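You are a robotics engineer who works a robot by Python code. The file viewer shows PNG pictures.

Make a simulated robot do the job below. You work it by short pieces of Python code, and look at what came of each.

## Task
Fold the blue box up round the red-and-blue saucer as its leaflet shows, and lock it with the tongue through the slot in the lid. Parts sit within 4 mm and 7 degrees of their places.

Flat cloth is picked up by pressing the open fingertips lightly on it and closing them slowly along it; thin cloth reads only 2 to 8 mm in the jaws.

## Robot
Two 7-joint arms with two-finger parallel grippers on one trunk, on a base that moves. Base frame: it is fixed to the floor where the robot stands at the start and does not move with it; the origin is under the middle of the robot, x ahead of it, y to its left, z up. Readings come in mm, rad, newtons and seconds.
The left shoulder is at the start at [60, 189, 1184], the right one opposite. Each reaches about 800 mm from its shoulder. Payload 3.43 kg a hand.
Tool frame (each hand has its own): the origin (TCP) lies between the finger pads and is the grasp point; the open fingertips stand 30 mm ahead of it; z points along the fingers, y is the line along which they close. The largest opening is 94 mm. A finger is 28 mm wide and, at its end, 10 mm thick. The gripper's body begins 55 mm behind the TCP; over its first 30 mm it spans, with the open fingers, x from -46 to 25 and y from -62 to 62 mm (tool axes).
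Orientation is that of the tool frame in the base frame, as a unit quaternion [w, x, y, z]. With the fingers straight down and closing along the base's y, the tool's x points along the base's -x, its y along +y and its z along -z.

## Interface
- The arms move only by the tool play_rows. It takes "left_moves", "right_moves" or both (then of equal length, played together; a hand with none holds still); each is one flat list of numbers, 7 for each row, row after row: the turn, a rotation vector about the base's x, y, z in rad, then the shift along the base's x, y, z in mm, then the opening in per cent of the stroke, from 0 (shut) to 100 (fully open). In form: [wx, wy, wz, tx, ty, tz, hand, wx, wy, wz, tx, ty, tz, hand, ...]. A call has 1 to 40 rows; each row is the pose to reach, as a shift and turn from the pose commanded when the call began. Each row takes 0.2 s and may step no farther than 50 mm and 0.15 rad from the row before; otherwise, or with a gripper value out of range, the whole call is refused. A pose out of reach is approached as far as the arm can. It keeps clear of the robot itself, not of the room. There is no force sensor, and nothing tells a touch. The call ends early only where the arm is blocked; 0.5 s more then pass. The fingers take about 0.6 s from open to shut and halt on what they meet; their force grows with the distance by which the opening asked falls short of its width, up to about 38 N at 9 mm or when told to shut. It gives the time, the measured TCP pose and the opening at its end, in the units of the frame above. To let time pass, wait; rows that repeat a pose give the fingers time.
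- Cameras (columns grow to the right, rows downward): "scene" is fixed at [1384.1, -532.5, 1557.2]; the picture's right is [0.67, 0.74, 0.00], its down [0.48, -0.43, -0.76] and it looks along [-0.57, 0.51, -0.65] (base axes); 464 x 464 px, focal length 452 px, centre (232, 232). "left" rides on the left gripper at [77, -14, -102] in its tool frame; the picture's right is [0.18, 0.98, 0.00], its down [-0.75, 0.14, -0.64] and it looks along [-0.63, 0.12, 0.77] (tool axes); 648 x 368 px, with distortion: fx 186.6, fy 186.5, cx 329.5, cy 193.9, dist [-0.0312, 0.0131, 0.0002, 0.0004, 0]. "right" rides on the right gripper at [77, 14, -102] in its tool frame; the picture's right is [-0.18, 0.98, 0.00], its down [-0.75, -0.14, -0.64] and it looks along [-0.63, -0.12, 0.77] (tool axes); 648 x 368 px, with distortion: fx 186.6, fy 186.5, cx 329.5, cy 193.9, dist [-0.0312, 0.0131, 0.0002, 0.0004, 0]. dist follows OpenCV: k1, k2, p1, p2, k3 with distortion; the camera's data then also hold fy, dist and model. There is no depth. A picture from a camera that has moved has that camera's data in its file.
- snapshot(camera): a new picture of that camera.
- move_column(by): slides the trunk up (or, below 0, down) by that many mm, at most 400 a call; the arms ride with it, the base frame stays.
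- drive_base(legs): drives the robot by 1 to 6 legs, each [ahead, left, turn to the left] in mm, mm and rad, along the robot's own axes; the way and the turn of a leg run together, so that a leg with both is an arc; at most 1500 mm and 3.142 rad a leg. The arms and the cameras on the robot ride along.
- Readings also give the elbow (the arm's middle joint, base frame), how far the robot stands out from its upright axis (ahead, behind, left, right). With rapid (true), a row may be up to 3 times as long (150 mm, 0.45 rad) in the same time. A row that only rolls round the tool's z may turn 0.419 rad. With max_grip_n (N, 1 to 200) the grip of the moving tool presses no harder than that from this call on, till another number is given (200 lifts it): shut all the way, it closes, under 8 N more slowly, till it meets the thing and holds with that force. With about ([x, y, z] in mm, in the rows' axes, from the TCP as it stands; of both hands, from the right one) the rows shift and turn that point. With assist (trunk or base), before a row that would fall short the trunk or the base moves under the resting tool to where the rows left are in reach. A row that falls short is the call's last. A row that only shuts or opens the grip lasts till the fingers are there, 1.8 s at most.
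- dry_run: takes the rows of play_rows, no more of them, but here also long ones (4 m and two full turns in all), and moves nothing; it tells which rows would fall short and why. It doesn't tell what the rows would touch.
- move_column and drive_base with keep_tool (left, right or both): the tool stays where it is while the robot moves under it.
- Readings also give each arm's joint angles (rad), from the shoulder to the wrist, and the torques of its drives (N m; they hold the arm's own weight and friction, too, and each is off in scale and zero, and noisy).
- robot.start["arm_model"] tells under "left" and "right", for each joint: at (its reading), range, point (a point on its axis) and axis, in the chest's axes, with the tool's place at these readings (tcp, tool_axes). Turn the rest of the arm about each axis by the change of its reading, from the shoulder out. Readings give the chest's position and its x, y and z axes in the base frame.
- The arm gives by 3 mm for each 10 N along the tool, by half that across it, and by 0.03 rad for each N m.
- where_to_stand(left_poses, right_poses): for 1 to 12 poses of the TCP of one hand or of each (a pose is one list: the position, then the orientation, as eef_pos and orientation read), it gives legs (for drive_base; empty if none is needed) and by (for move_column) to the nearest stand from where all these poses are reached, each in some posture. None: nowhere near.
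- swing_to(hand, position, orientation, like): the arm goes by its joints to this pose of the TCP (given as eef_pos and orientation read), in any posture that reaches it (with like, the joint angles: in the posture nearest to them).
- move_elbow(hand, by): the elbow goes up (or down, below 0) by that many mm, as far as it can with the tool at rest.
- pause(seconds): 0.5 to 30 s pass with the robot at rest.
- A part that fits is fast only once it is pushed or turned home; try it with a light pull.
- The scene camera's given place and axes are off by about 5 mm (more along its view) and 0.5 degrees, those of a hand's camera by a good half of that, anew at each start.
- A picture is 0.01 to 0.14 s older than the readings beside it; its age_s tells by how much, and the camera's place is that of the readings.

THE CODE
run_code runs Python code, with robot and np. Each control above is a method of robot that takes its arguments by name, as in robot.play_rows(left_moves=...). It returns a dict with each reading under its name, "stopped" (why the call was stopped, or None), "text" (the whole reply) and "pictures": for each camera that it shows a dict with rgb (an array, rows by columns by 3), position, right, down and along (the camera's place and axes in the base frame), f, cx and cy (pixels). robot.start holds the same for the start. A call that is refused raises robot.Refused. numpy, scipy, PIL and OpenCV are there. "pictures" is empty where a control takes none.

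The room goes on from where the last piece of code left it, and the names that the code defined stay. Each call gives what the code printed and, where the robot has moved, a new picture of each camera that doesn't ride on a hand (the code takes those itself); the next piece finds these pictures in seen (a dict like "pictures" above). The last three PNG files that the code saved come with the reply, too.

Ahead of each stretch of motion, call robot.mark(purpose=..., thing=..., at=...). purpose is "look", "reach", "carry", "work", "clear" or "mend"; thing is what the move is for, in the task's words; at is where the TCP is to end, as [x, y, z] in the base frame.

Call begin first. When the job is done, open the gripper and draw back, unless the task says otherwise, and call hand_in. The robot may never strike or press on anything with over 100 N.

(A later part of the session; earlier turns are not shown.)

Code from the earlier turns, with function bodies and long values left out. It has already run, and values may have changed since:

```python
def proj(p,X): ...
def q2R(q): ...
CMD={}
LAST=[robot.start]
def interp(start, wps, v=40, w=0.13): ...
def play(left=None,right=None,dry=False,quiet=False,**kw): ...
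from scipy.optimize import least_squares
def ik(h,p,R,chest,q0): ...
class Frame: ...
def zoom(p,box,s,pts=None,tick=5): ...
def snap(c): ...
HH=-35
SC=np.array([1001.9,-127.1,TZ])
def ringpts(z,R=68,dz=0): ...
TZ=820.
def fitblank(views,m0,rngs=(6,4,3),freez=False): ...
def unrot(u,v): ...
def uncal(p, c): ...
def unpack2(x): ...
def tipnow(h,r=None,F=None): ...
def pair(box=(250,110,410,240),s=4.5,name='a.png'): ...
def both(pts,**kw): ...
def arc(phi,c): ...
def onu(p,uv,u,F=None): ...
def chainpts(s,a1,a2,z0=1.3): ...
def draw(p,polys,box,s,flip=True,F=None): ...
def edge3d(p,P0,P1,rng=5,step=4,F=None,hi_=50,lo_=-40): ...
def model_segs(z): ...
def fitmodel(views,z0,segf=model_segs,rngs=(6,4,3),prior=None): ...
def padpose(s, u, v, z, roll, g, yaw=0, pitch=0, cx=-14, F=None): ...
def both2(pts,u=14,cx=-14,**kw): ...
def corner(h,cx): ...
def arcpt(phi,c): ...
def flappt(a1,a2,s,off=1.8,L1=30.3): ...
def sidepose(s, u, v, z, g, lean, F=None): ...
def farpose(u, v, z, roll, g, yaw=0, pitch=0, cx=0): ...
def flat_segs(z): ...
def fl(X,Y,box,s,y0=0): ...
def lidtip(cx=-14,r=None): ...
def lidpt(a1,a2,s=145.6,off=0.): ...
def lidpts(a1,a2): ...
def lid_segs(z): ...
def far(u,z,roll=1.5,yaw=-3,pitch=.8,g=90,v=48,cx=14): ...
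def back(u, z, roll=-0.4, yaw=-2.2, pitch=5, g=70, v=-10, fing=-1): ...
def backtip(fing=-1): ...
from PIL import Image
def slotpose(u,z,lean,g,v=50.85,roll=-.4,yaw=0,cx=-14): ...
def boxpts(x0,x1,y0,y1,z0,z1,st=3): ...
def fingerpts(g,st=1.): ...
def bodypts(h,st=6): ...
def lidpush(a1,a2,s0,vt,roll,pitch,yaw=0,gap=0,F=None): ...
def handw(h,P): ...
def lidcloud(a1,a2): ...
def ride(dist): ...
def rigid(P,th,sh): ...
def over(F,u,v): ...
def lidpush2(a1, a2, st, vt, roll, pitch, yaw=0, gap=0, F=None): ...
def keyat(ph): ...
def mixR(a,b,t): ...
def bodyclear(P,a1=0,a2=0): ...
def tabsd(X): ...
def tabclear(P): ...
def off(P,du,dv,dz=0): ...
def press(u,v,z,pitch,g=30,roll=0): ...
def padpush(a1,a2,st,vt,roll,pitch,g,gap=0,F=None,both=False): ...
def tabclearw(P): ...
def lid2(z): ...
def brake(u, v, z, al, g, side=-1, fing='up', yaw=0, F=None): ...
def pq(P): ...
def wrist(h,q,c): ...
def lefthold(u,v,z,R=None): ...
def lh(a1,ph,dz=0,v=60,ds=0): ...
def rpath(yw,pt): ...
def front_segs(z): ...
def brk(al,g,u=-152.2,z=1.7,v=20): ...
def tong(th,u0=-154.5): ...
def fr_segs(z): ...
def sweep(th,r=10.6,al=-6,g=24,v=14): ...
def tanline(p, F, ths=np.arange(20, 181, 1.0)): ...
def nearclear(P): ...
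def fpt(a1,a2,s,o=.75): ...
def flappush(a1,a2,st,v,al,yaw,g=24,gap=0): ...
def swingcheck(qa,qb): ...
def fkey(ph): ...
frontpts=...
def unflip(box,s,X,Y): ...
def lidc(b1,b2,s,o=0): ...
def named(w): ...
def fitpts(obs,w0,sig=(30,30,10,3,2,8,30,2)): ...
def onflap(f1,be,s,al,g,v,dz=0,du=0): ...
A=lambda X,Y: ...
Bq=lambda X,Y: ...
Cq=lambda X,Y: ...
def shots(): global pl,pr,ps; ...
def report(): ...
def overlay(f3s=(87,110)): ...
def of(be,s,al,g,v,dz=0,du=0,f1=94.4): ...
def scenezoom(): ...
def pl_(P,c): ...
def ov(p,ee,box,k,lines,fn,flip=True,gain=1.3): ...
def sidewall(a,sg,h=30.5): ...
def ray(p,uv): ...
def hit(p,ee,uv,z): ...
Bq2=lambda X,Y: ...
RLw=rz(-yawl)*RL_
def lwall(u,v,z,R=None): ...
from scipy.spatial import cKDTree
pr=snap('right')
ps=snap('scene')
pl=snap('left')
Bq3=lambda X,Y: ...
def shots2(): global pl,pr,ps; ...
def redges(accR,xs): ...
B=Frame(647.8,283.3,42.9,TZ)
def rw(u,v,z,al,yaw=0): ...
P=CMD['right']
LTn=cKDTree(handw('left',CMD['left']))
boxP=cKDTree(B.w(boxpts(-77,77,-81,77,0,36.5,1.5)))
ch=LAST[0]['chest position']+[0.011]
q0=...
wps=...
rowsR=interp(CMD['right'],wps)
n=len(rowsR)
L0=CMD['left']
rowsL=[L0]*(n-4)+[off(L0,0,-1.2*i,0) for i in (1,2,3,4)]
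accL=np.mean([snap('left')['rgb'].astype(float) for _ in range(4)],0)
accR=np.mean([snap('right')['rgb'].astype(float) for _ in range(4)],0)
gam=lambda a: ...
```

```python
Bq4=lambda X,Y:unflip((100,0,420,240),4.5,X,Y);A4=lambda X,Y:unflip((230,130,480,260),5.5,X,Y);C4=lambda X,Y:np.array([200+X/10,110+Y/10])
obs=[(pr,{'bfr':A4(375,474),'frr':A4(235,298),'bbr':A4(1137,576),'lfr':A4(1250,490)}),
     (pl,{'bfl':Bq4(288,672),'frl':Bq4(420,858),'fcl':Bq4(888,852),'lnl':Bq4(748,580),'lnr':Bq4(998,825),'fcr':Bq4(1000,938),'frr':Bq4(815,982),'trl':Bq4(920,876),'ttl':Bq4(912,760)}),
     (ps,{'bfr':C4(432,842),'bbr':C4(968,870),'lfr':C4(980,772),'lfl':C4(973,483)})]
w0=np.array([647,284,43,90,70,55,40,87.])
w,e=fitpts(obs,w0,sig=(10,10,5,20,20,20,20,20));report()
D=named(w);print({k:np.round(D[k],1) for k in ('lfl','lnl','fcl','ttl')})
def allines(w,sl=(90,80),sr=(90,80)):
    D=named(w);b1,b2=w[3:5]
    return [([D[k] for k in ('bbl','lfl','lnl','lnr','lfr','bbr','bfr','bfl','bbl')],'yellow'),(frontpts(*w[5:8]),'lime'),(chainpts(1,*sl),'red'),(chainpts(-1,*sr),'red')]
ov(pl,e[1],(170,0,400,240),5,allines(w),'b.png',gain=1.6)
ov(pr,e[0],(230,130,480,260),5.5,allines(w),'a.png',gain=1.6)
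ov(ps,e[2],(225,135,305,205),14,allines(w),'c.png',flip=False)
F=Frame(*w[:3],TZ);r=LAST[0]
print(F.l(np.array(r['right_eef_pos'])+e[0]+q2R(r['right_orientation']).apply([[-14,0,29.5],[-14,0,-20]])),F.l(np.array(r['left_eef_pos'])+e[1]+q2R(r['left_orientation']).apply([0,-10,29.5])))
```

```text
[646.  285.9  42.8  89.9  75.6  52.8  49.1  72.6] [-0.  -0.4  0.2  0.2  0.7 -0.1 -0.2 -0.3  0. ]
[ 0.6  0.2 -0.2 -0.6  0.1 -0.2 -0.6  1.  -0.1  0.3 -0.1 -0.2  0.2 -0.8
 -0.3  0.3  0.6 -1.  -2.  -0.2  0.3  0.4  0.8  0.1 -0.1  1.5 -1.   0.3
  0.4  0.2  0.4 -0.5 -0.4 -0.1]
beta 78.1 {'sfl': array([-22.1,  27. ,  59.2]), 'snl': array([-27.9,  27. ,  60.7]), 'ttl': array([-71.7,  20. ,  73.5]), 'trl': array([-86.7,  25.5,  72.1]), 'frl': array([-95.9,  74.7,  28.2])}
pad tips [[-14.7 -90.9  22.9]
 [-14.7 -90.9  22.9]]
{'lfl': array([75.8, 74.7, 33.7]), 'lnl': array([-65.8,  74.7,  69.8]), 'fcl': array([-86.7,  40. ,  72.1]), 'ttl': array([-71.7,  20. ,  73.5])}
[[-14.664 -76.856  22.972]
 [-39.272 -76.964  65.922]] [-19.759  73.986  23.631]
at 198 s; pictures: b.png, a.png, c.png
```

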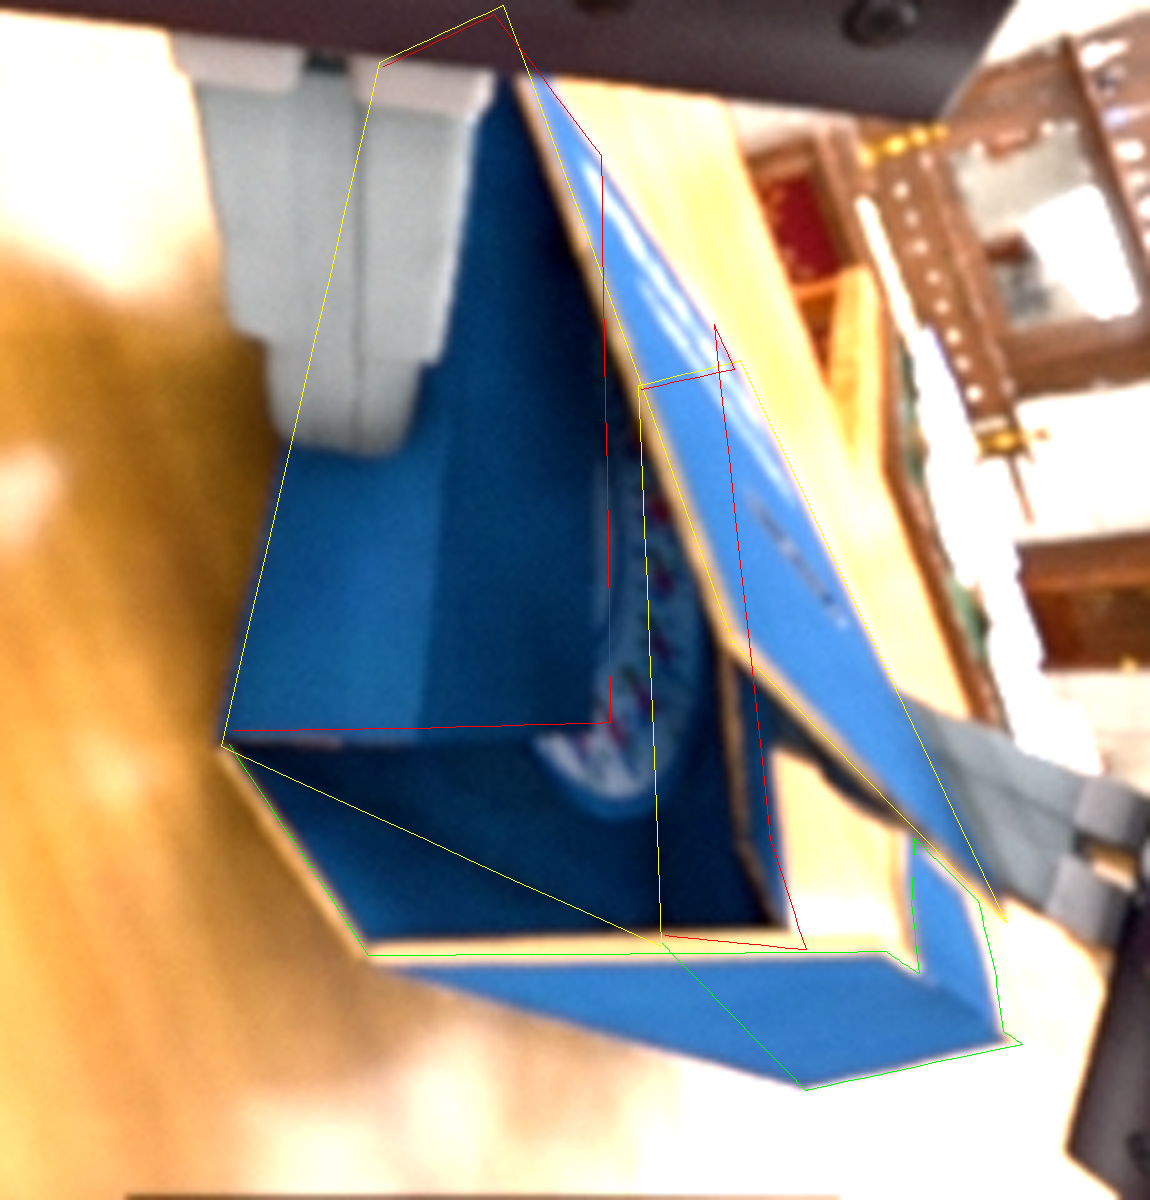

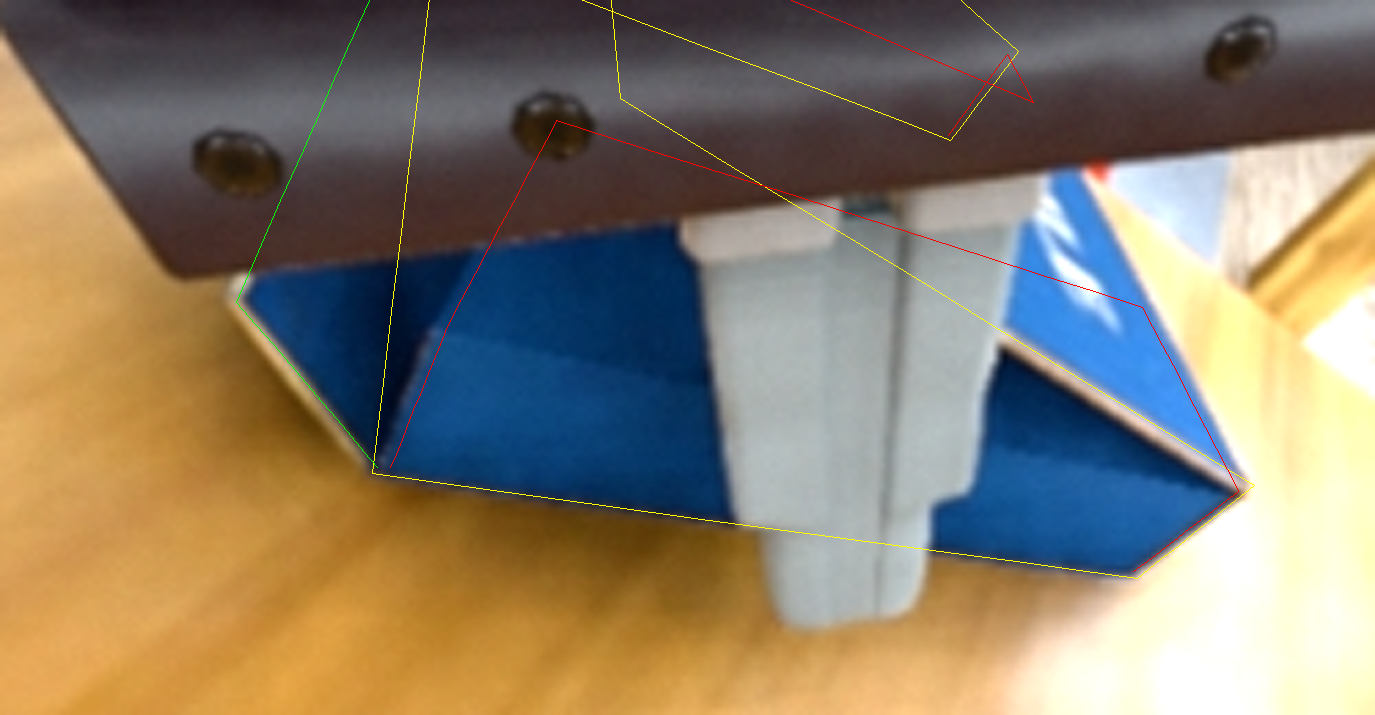

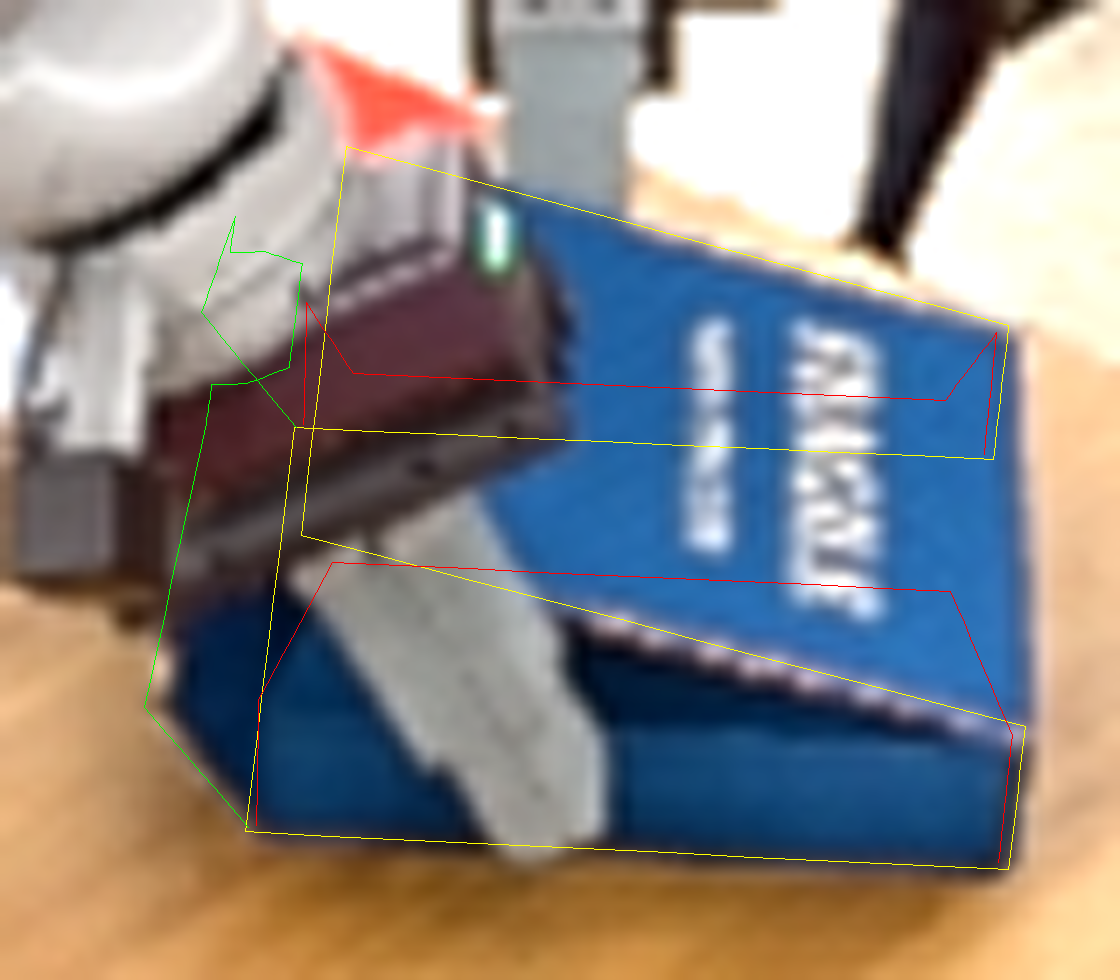

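```python
Image.fromarray(zoom(dict(pl,rgb=gam(accL)),(185,20,245,90),18,None,0)[::-1,::-1].copy()).save('b.png')
Image.fromarray(zoom(dict(pl,rgb=np.clip(accL*3.2,0,255).astype(np.uint8)),(245,65,305,175),11,None,0)[::-1,::-1].copy()).save('a.png')
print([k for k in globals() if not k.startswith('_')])
```

```text
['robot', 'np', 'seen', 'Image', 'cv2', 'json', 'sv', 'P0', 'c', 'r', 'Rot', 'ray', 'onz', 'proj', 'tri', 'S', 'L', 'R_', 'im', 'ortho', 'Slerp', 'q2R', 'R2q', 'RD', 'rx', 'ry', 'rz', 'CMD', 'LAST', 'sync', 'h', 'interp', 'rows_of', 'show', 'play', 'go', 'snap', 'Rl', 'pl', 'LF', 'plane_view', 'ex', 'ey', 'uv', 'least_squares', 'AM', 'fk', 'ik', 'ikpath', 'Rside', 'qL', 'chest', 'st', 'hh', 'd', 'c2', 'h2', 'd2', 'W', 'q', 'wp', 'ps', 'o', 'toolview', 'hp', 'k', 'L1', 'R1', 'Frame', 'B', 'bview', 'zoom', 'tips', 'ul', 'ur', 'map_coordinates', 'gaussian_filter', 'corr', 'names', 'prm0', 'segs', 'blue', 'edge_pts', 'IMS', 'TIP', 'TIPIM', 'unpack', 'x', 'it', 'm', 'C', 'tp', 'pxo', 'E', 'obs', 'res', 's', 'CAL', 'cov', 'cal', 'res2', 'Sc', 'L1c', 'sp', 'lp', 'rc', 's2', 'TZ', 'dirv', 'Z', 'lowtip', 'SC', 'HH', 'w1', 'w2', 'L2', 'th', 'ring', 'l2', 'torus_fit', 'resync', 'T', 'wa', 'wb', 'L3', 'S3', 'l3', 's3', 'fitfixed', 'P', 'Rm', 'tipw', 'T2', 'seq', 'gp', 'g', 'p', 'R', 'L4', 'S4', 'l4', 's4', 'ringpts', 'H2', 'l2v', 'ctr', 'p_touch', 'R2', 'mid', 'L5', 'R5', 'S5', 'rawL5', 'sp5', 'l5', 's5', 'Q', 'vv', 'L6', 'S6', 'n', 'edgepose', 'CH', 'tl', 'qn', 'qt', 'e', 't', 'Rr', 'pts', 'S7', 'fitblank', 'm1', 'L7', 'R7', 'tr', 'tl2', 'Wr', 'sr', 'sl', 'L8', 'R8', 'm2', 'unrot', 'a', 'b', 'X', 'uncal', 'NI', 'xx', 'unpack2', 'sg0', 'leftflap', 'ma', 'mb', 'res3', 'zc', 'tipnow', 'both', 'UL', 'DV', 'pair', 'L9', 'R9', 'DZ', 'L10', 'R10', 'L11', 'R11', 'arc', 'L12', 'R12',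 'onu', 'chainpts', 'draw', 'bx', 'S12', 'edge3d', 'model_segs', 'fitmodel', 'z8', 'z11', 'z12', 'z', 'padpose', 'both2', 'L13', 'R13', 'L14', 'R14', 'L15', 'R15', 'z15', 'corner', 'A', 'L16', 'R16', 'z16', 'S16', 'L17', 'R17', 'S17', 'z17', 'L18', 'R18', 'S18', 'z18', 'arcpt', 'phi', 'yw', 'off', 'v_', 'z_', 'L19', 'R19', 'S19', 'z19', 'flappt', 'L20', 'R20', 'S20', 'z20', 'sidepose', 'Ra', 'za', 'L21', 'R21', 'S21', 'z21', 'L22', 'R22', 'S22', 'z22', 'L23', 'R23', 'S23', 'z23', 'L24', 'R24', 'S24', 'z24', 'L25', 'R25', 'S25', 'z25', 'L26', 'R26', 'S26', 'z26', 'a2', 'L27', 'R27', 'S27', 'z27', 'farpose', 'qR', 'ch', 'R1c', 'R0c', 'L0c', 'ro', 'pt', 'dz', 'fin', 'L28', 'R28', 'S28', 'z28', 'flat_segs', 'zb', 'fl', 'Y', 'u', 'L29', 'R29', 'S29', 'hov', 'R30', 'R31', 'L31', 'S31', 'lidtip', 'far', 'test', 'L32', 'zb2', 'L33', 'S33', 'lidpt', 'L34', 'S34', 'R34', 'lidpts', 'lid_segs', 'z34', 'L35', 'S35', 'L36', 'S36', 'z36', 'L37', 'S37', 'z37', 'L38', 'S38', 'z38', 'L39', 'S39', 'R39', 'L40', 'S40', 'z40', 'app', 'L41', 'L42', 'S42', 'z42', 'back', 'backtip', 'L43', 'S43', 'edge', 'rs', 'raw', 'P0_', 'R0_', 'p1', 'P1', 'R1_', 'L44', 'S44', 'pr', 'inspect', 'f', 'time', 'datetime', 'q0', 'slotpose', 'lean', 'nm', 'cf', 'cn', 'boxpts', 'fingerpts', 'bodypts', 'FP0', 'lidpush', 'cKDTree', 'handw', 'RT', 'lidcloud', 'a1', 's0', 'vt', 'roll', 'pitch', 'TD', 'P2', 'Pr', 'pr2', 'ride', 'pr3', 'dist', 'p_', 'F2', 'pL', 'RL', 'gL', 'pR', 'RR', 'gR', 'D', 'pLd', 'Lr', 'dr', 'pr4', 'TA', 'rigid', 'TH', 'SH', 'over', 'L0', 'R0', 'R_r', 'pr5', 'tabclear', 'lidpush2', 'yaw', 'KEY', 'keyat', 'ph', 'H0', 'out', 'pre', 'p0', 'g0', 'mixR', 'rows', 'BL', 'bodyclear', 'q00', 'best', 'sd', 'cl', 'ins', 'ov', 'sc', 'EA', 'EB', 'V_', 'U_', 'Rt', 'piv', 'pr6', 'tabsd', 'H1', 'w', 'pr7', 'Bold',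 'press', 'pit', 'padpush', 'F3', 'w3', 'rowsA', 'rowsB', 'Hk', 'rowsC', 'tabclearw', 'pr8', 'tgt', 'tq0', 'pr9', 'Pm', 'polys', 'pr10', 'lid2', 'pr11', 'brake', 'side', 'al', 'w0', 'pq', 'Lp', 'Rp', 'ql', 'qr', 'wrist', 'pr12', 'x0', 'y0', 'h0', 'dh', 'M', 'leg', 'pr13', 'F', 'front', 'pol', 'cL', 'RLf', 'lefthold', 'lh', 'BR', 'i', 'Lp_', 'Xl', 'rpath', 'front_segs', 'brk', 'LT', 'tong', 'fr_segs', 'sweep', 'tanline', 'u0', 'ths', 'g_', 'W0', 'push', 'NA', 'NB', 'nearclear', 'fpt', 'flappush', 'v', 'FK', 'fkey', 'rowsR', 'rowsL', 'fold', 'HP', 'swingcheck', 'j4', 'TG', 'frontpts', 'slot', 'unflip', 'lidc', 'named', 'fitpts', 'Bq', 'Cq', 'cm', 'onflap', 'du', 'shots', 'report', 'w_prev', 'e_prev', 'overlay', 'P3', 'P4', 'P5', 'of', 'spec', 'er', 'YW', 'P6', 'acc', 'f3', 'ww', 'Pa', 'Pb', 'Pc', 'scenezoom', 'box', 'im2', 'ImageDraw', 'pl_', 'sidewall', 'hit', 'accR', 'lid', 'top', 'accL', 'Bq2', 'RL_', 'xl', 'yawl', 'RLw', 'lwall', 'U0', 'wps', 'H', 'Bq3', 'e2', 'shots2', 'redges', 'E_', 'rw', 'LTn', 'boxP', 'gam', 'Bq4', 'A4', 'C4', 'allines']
at 198 s; pictures: b.png, a.png
```

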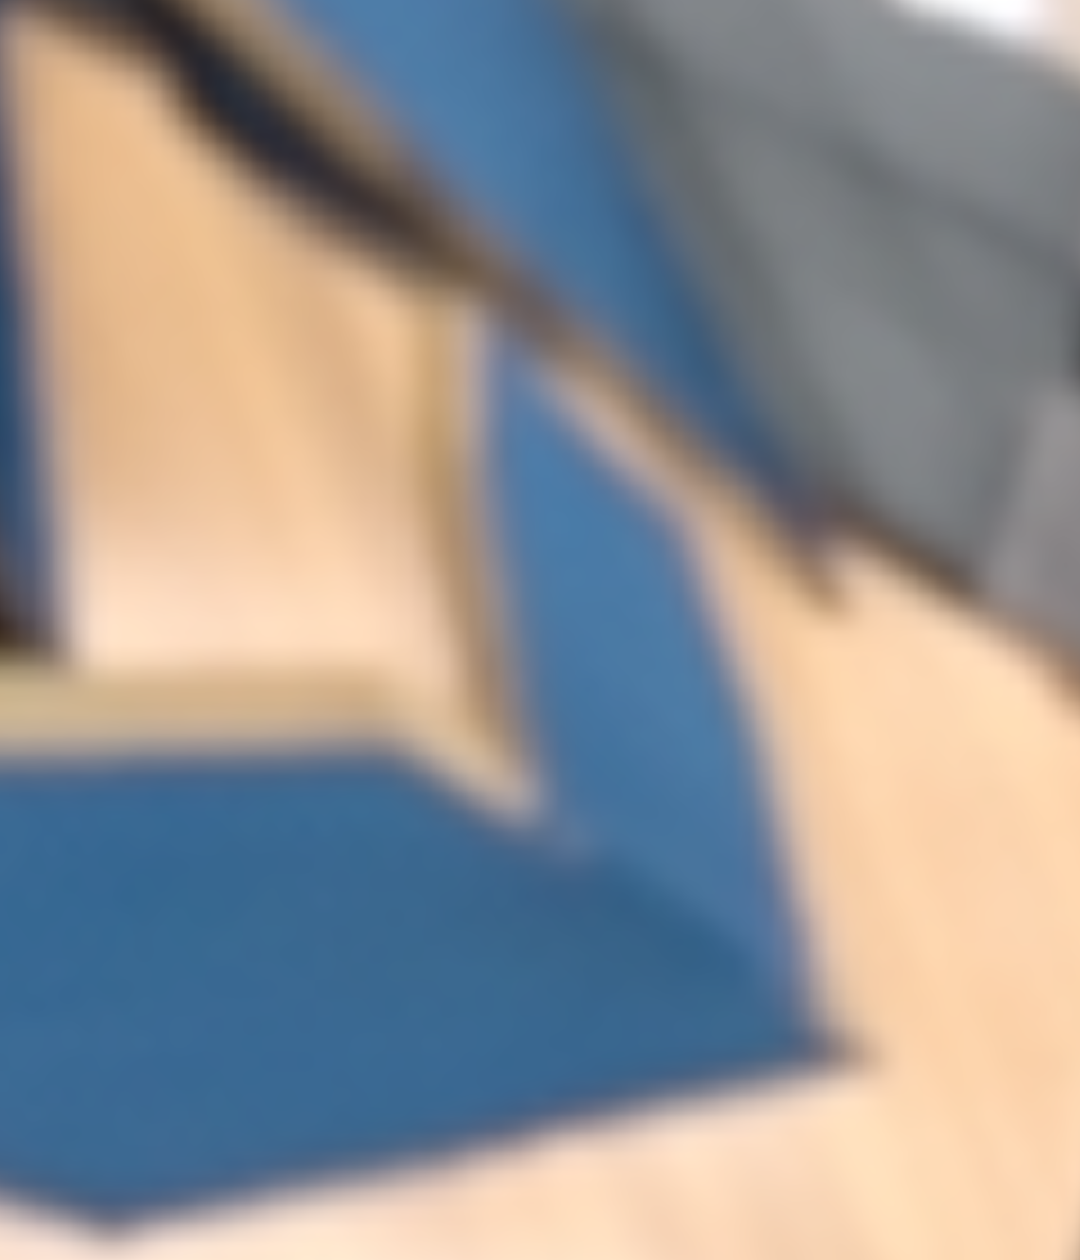

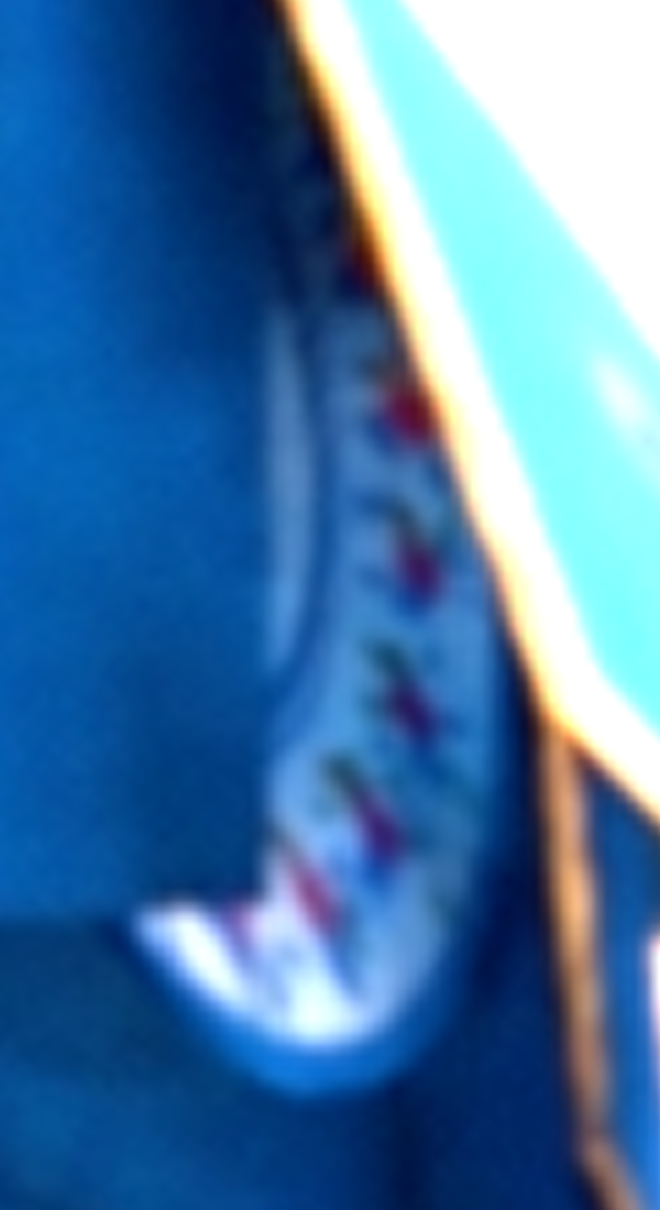

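```python
B5=lambda X,Y:unflip((185,20,245,90),18,X,Y);A5=lambda X,Y:unflip((245,65,305,175),11,X,Y)
obs=[(pr,{'bfr':A4(375,474),'frr':A4(235,298),'bbr':A4(1137,576),'lfr':A4(1250,490)}),
     (pl,{'bfl':Bq4(288,672),'frl':Bq4(420,858),'fcl':B5(392,712),'lnl':Bq4(748,580),'lnr':B5(850,612),'fcr':B5(880,1058),'frr':B5(115,1232),'trl':B5(530,805),'trr':B5(808,1020),'ttl':B5(460,300),'ttr':B5(668,520)}),
     (ps,{'bfr':C4(432,842),'bbr':C4(968,870),'lfr':C4(980,772),'lfl':C4(973,483)})]
w,e=fitpts(obs,w,sig=(10,10,5,20,20,20,20,30));report()
print('HH',HH,'SC',SC)
rim=[A5(*p) for p in [(115,935),(170,1015),(240,1075),(310,1098),(380,1080),(440,1020),(485,930),(515,820),(530,700)]]
for z in (14,18,22):
    P_=hit(pl,e[1],rim,z)[:,:2];s=least_squares(lambda x:np.linalg.norm(P_-x[:2],axis=1)-x[2],[0,0,60]);print(z,s.x.round(1),s.fun.round(1))
```

```text
[646.  286.   42.7  90.1  75.3  52.7  49.5  78.8] [-0.1 -0.4  0.3  0.3  0.7 -0.1 -0.2 -0.3  0. ]
[ 0.6  0.3 -0.1 -0.5  0.1 -0.3 -0.5  0.9  0.   0.4  0.  -0.2 -0.3 -0.2
 -0.4  0.2  0.8 -0.8 -0.3  0.3  0.4  0.2  0.9  0.5 -0.7  0.7  0.7 -0.3
 -0.8 -0.8 -1.   0.3  0.4  0.2  0.3 -0.5 -0.3 -0.1]
beta 77.8 {'sfl': array([-22.2,  27. ,  59.2]), 'snl': array([-28. ,  27. ,  60.7]), 'ttl': array([-71.4,  20. ,  71.7]), 'trl': array([-86.5,  25.5,  72. ]), 'frl': array([-96. ,  74.7,  28.1])}
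pad tips [[-14.7 -90.9  23. ]
 [-14.7 -90.9  23. ]]
HH -35 SC [1001.9 -127.1  818.8]
[(array([465.071, 189.967, 848.036]), Rotation.from_matrix(array([[ 0.212, -0.459,  0.863],
                            [-0.977, -0.099,  0.187],
                            [-0.   , -0.883, -0.469]])), np.float64(34.0)), (array([465.508, 190.113, 857.716]), Rotation.from_matrix(array([[ 0.223, -0.458,  0.861],
                            [-0.975, -0.105,  0.197],
                            [-0.   , -0.883, -0.469]])), np.float64(34.0)), (array([468.275, 190.228, 870.203]), Rotation.from_matrix(array([[ 0.285, -0.45 ,  0.846],
                            [-0.958, -0.134,  0.252],
                            [-0.   , -0.883, -0.469]])), np.float64(34.0)), (array([473.559, 191.896, 883.002]), Rotation.from_matrix(array([[ 0.366, -0.45 ,  0.815],
                            [-0.931, -0.177,  0.32 ],
                            [-0.   , -0.876, -0.483]])), np.float64(34.0)), (array([480.298, 195.003, 893.884]), Rotation.from_matrix(array([[ 0.442, -0.451,  0.775],
                            [-0.897, -0.222,  0.382],
                            [-0.   , -0.864, -0.503]])), np.float64(34.0)), (array([488.831, 200.12 , 903.788]), Rotation.from_matrix(array([[ 0.502, -0.464,  0.73 ],
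                            [-0.865, -0.269,  0.423],
                            [-0.   , -0.844, -0.536]])), np.float64(34.0)), (array([498.72 , 206.677, 911.96 ]), Rotation.from_matrix(array([[ 0.555, -0.476,  0.682],
                            [-0.832, -0.318,  0.455],
                            [-0.   , -0.82 , -0.572]])), np.float64(34.0)), (array([509.616, 214.478, 918.046]), Rotation.from_matrix(array([[ 0.598, -0.496,  0.63 ],
                            [-0.801, -0.37 ,  0.47 ],
                            [-0.   , -0.786, -0.618]])), np.float64(34.0)), (array([520.211, 222.543, 921.545]), Rotation.from_matrix(array([[ 0.625, -0.517,  0.585],
                            [-0.781, -0.414,  0.468],
                            [-0.   , -0.749, -0.663]])), np.float64(34.0)), (array([529.948, 230.282, 922.74 ]), Rotation.from_matrix(array([[ 0.632, -0.546,  0.55 ],
                            [-0.775, -0.445,  0.448],
                            [-0.   , -0.71 , -0.705]])), np.float64(34.0)), (array([537.526, 236.257, 920.598]), Rotation.from_matrix(array([[ 0.635, -0.581,  0.509],
                            [-0.773, -0.478,  0.418],
                            [-0.   , -0.659, -0.752]])), np.float64(29.8)), (array([542.912, 240.427, 916.79 ]), Rotation.from_matrix(array([[ 0.635, -0.616,  0.467],
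                            [-0.773, -0.506,  0.384],
                            [ 0.   , -0.605, -0.797]])), np.float64(23.8)), (array([548.622, 245.25 , 913.297]), Rotation.from_matrix(array([[ 0.635, -0.65 ,  0.418],
                            [-0.773, -0.534,  0.343],
                            [ 0.   , -0.54 , -0.841]])), np.float64(22.0)), (array([553.657, 249.633, 909.72 ]), Rotation.from_matrix(array([[ 0.635, -0.679,  0.368],
                            [-0.773, -0.558,  0.303],
                            [-0.   , -0.477, -0.879]])), np.float64(22.0))]
14 [22.8 -5.5 86.2] [-1.1  0.3  0.9  0.8  0.2 -0.5 -0.8 -0.3  0.7]
18 [17.   2.8 82.3] [-1.1  0.3  0.8  0.7  0.2 -0.5 -0.8 -0.3  0.7]
22 [11.2 11.1 78.3] [-1.   0.2  0.8  0.7  0.2 -0.5 -0.8 -0.3  0.7]
at 198 s; pictures: none, as the robot has not moved
```

```python
def sfit(x):
    P_=hit(pl,e[1],rim,x[2])[:,:2];return np.r_[np.linalg.norm(P_-x[:2],axis=1)-68.5,x[1]*.2,x[0]*.2]
s=least_squares(sfit,[0,0,20]);print(s.x.round(1),s.fun.round(1))
for nm_ in ('zc','z_','ctr','l5','s5'):
    try: print(nm_,np.round(globals()[nm_].x if hasattr(globals()[nm_],'x') else globals()[nm_],1))
    except Exception as ex: print(nm_,'-')
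B=Frame(646,286,42.7,TZ)
def lg(v,z,g,u=-20,gc=None): return (B.w(u,v,z)-RLw.apply([0,g/2,29.5]),RLw,g if gc is None else gc)
print(B.l(CMD['left'][0]+RLw.apply([0,0,29.5])))
def lidcl(b1,b2):
    return np.array([(lidc(b1,b2,s_,.75)[0],v_,lidc(b1,b2,s_,.75)[1]) for s_ in np.arange(0,146,2.) for v_ in np.arange(-75,75.1,2.5)])
rowsL=[lg(92,22,0),lg(108,34,0),lg(120,46,35),lg(120,46,70),lg(106,40,88),lg(92,30,88),lg(84,23,88)]
for ph_ in (14.5,25):
    K=cKDTree(lidcl(90,90-ph_));print(ph_,[round(K.query(B.l(handw('left',Q)))[0].min()) for Q in rowsL])
RT=cKDTree(handw('right',CMD['right']));print([round(RT.query(handw('left',Q))[0].min()) for Q in rowsL],[round(B.l(handw('left',Q))[:,2].min()) for Q in rowsL])
print([round(np.linalg.norm(b[0]-a[0])) for a,b in zip([CMD['left']]+rowsL,rowsL)])
r=play(rowsL,None,dry=True)
Hr=B.l(handw('right',off(CMD['right'],0,0,-8)))
for ph_ in (14.5,18,20,22,24): print(ph_,cKDTree(lidcl(90,90-ph_)).query(Hr[Hr[:,1]>-72])[0].min().round(1))
```

```text
[ 0.3 11.6 24.3] [ 0.5  1.   0.8  0.1 -0.8 -1.5 -1.4 -0.   2.2  2.3  0.1]
zc 1.3
z_ 31.3
ctr [665.2 120.  819.8]
l5 [[378.   63.6]
 [369.6  69.6]
 [360.   84. ]
 [350.  104. ]
 [341.  124. ]
 [334.  144. ]
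 [383.6  72. ]
 [381.6  90. ]
 [376.  114. ]
 [366.  142. ]
 [356.  165. ]]
s5 [667.  116.4 858.7   0.2   0.1]
[-20.386  76.283  16.413]
14.5 [26, 30, 26, 39, 34, 29, 30]
25 [36, 38, 19, 15, 23, 14, 7]
[147, 157, 139, 116, 91, 79, 71] [13, 25, 37, 37, 31, 21, 14]
[17, 20, 26, 17, 19, 17, 11]
every row is in reach
14.5 10.8
18 4.9
20 1.7
22 1.5
24 1.1
at 198 s; pictures: scene
```

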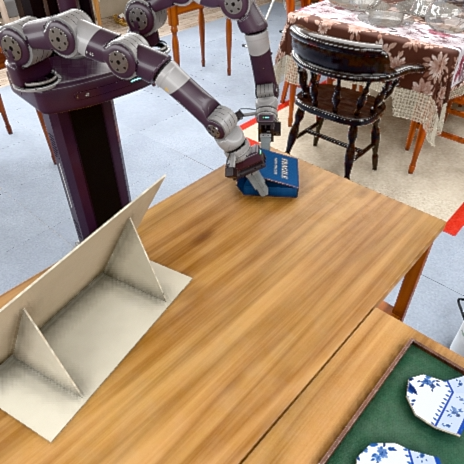

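```python
R0_=CMD['right'];L0=CMD['left']
rowsR=[off(R0_,0,0,-4),off(R0_,0,0,-8)]
rowsL=[L0,L0,lg(88,20,0)]+[lg(106,33,0),lg(120,46,35),lg(120,46,70),lg(106,40,88),lg(93,31,88),lg(86,24,88)]
robot.mark(purpose='mend',thing='lid',at=list(rowsL[-1][0]))
r=play(rowsL,rowsR)
pr=snap('right');ps=snap('scene');pl=snap('left')
Image.fromarray(zoom(dict(pl,rgb=gam(pl['rgb'])),(170,0,490,240),4.5,None,0)[::-1,::-1].copy()).save('b.png')
Image.fromarray(zoom(dict(pr,rgb=gam(pr['rgb'])),(230,130,480,260),5.5,None,0)[::-1,::-1].copy()).save('a.png')
Image.fromarray(zoom(ps,(200,110,320,215),10,None,0)).save('c.png')
```

```text
left pos [571.3 335.  896.6] err [-1.7  2.  -0.3] rot err [ 0.3  0.  -0.2] w 87.7 q [ 0.48  0.87  0.52  1.46 -1.51 -0.89  1.88]
right pos [686.5 200.5 858.2] err [ 1.4  1.  -0.3] rot err [-0.   0.3  0.1] w 0.0 q [-0.44  1.35  0.24  0.6   0.34  0.47 -2.14]
t 200.7 stopped None
at 201 s; pictures: scene, b.png, a.png, c.png
```

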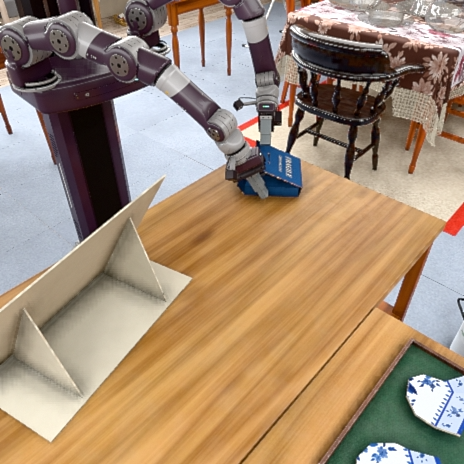

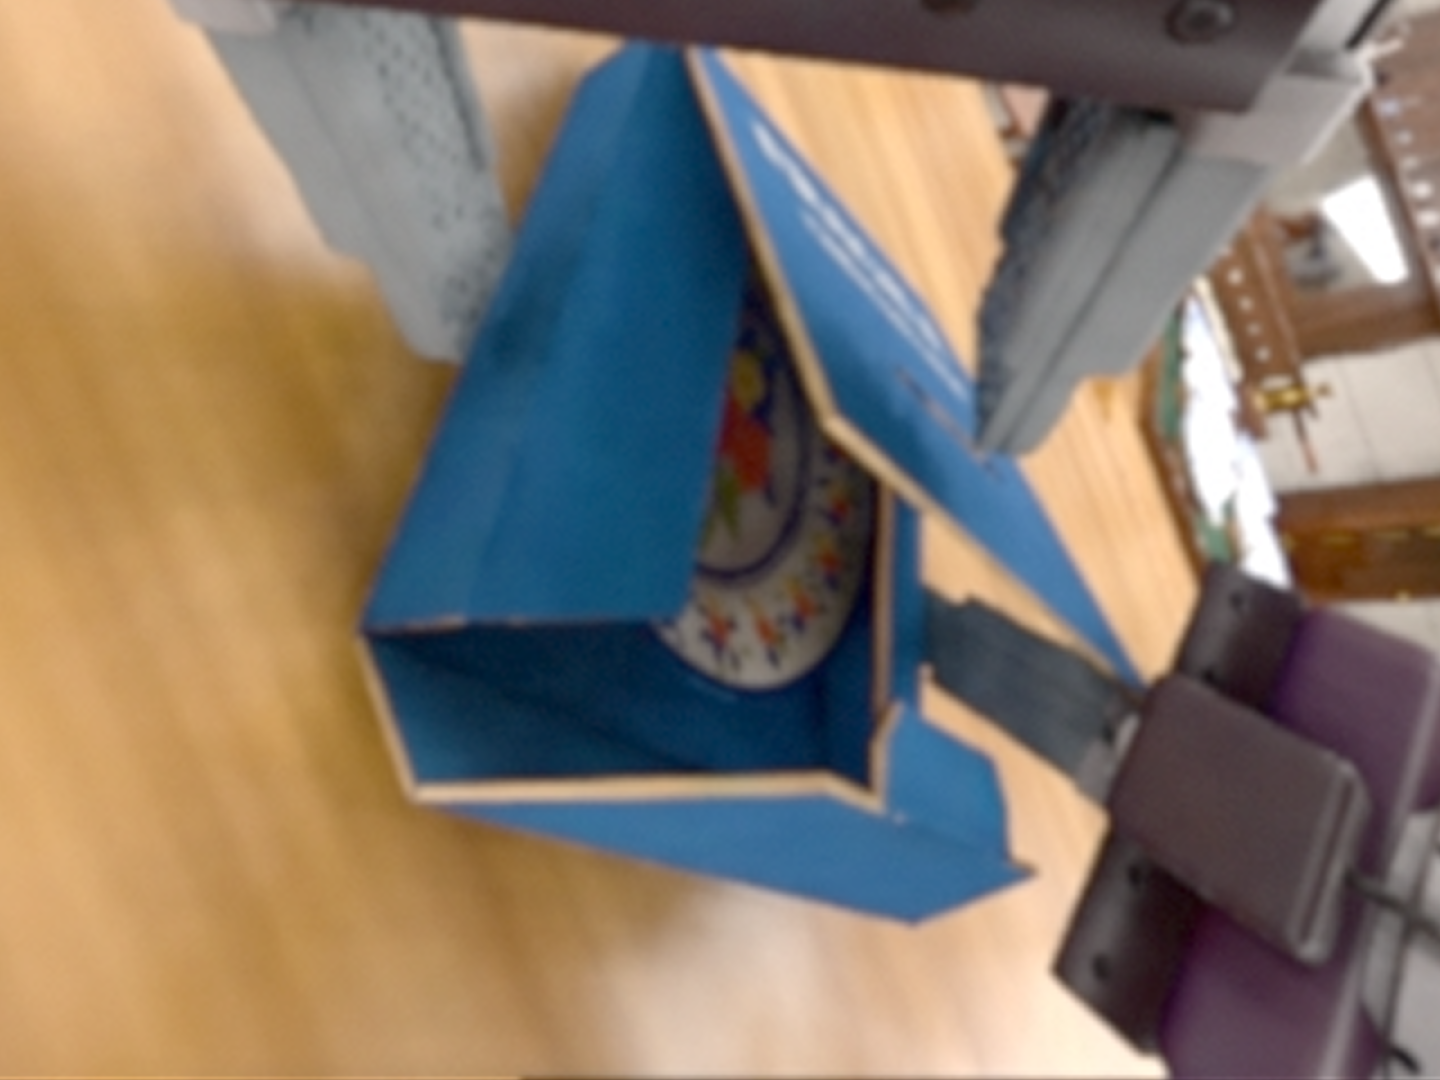

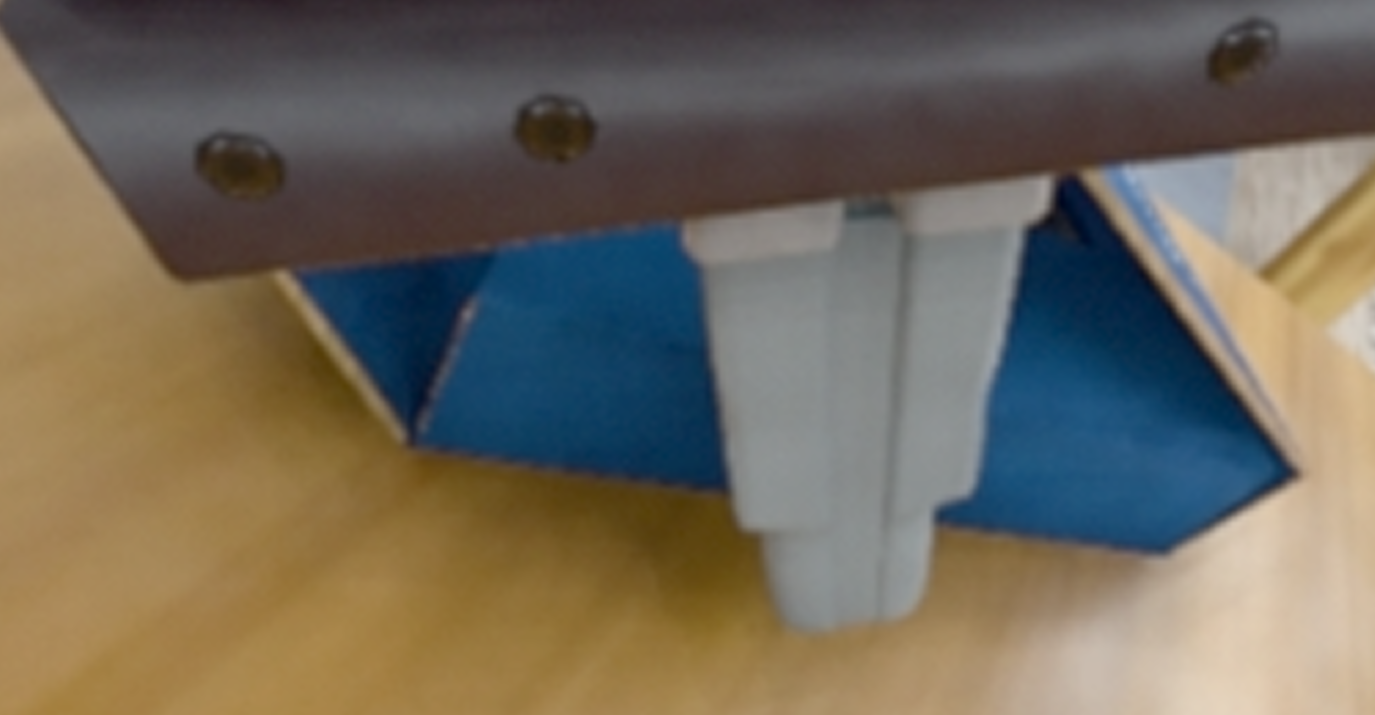

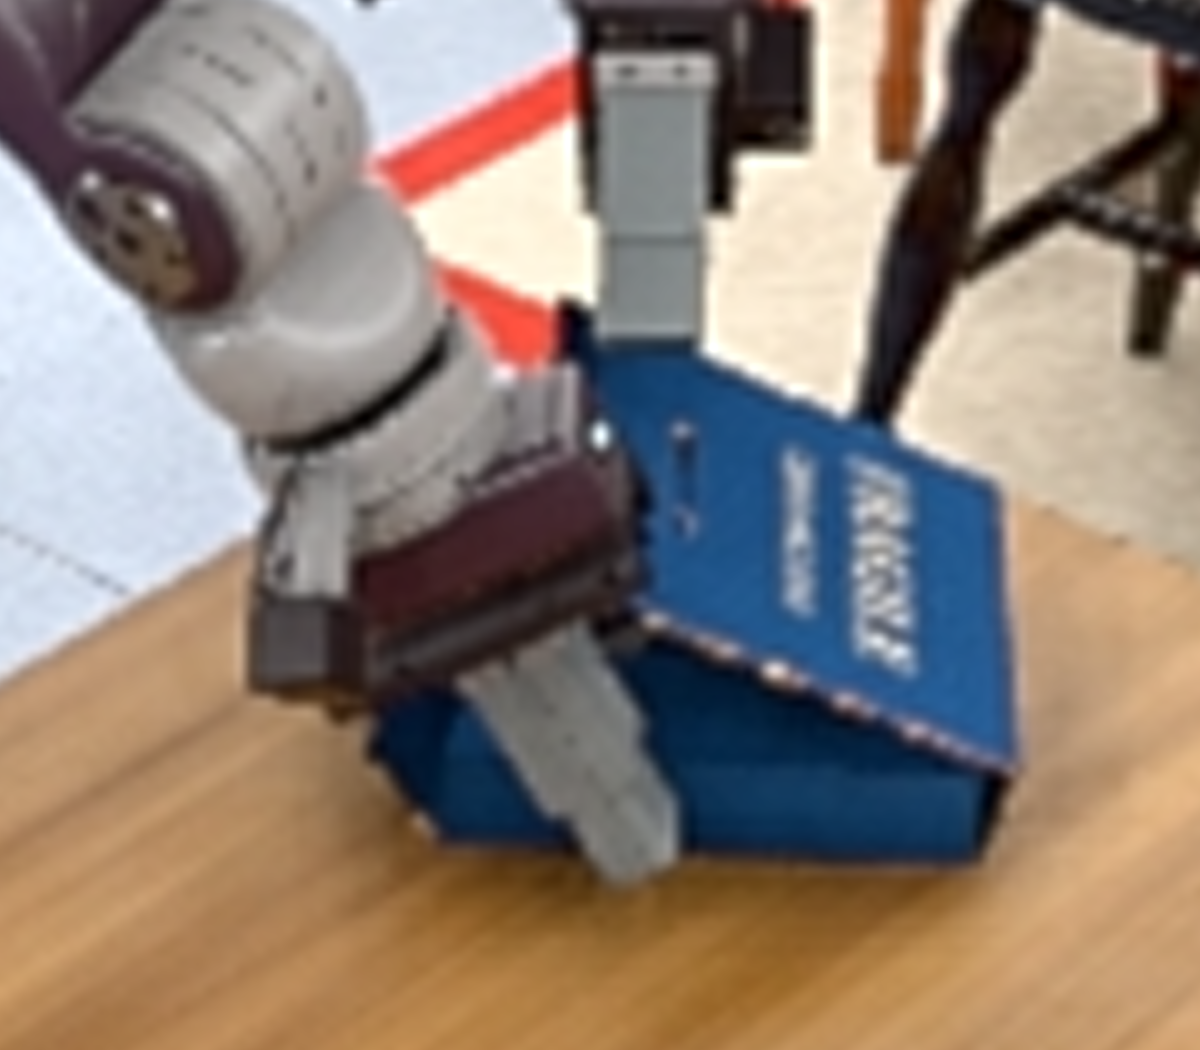

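```python
B6=lambda X,Y:unflip((170,0,490,240),4.5,X,Y)
obs=[(pr,{'bfr':A4(410,446),'bbr':A4(1167,553),'lfr':A4(1300,472)}),
     (pl,{'bfl':B6(360,635),'frl':B6(413,797),'fcl':B6(828,778),'lnl':B6(828,425),'fcr':B6(1035,872),'frr':B6(915,924),'trl':B6(880,806),'ttl':B6(897,705),'ttr':B6(990,757),'bbl':B6(585,75)}),
     (ps,{'bfr':C4(435,840),'bbr':C4(980,866),'lfr':C4(1018,772),'lfl':C4(1003,483)})]
w0=w.copy();w0[3:5]=[75,80]
w,e=fitpts(obs,w0,sig=(10,10,5,20,20,20,20,30));report();print(np.round(named(w)['lnl'],1))
def fitside(p,ee,sg,pts,x0=(80,85)):
    F=Frame(*w[:3],TZ);q=dict(p,position=p['position']+ee)
    def f(x):
        C=chainpts(sg,*x);return np.concatenate([proj(q,F.w(C[i:i+1]))[0]-uv for i,uv in pts.items()])
    s=least_squares(f,x0);print(s.x.round(1),s.fun.round(1));return s.x
sl=fitside(pl,e[1],1,{1:B6(465,622),2:B6(683,617)})
sr=fitside(pr,e[0],-1,{1:A4(476,298)},(85,85))
accL=np.mean([snap('left')['rgb'].astype(float) for _ in range(4)],0)
Image.fromarray(zoom(dict(pl,rgb=np.clip(accL*2.6,0,255).astype(np.uint8)),(285,75,355,185),10,None,0)[::-1,::-1].copy()).save('a.png')
ov(pl,e[1],(230,10,440,240),5,allines(w,sl,(sr[0],170-sr[0])),'b.png',gain=1.6)
F=Frame(*w[:3],TZ);r=LAST[0]
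print(F.l(np.array(r['right_eef_pos'])+e[0]+q2R(r['right_orientation']).apply([[-14,0,29.5],[-14,0,-20]])),F.l(np.array(r['left_eef_pos'])+e[1]+q2R(r['left_orientation']).apply([[0,44,29.5],[14,-44,29.5]])))
```

```text
[647.5 287.6  43.3  76.2  80.6  51.9  51.2  77.2] [-0.6 -1.1  0.9  0.3  1.5 -0.5  0.2 -0.2 -0.4]
[ 0.6  0.1  0.3 -0.5 -1.2  0.5  0.  -0.3 -0.5  0.2  0.3 -1.5 -0.1 -0.1
 -0.6  0.3  0.7 -0.1  0.8  0.2  0.4  0.6 -0.5 -0.  -0.3  1.3 -0.   0.6
 -0.   0.3  0.4 -0.3 -0.4  0. ]
beta 77.0 {'sfl': array([-9.5, 27. , 72.4]), 'snl': array([-15. ,  27. ,  74.7]), 'ttl': array([-71.1,  20. ,  71.5]), 'trl': array([-86.2,  25.5,  71.6]), 'frl': array([-96.4,  74.7,  27.8])}
pad tips [[-17.8 -90.5  13.5]
 [-17.8 -90.5  13.5]]
[-51.1  74.7  89.4]
[84.4 85.3] [-1.4  2.3  0.2  1.1]
[87.7 85. ] [-2.2 -0.1]
[[-17.749 -76.507  13.52 ]
 [-42.312 -76.497  56.495]] [[-19.61   89.832  23.253]
 [-36.734  38.016  93.693]]
at 201 s; pictures: a.png, b.png
```

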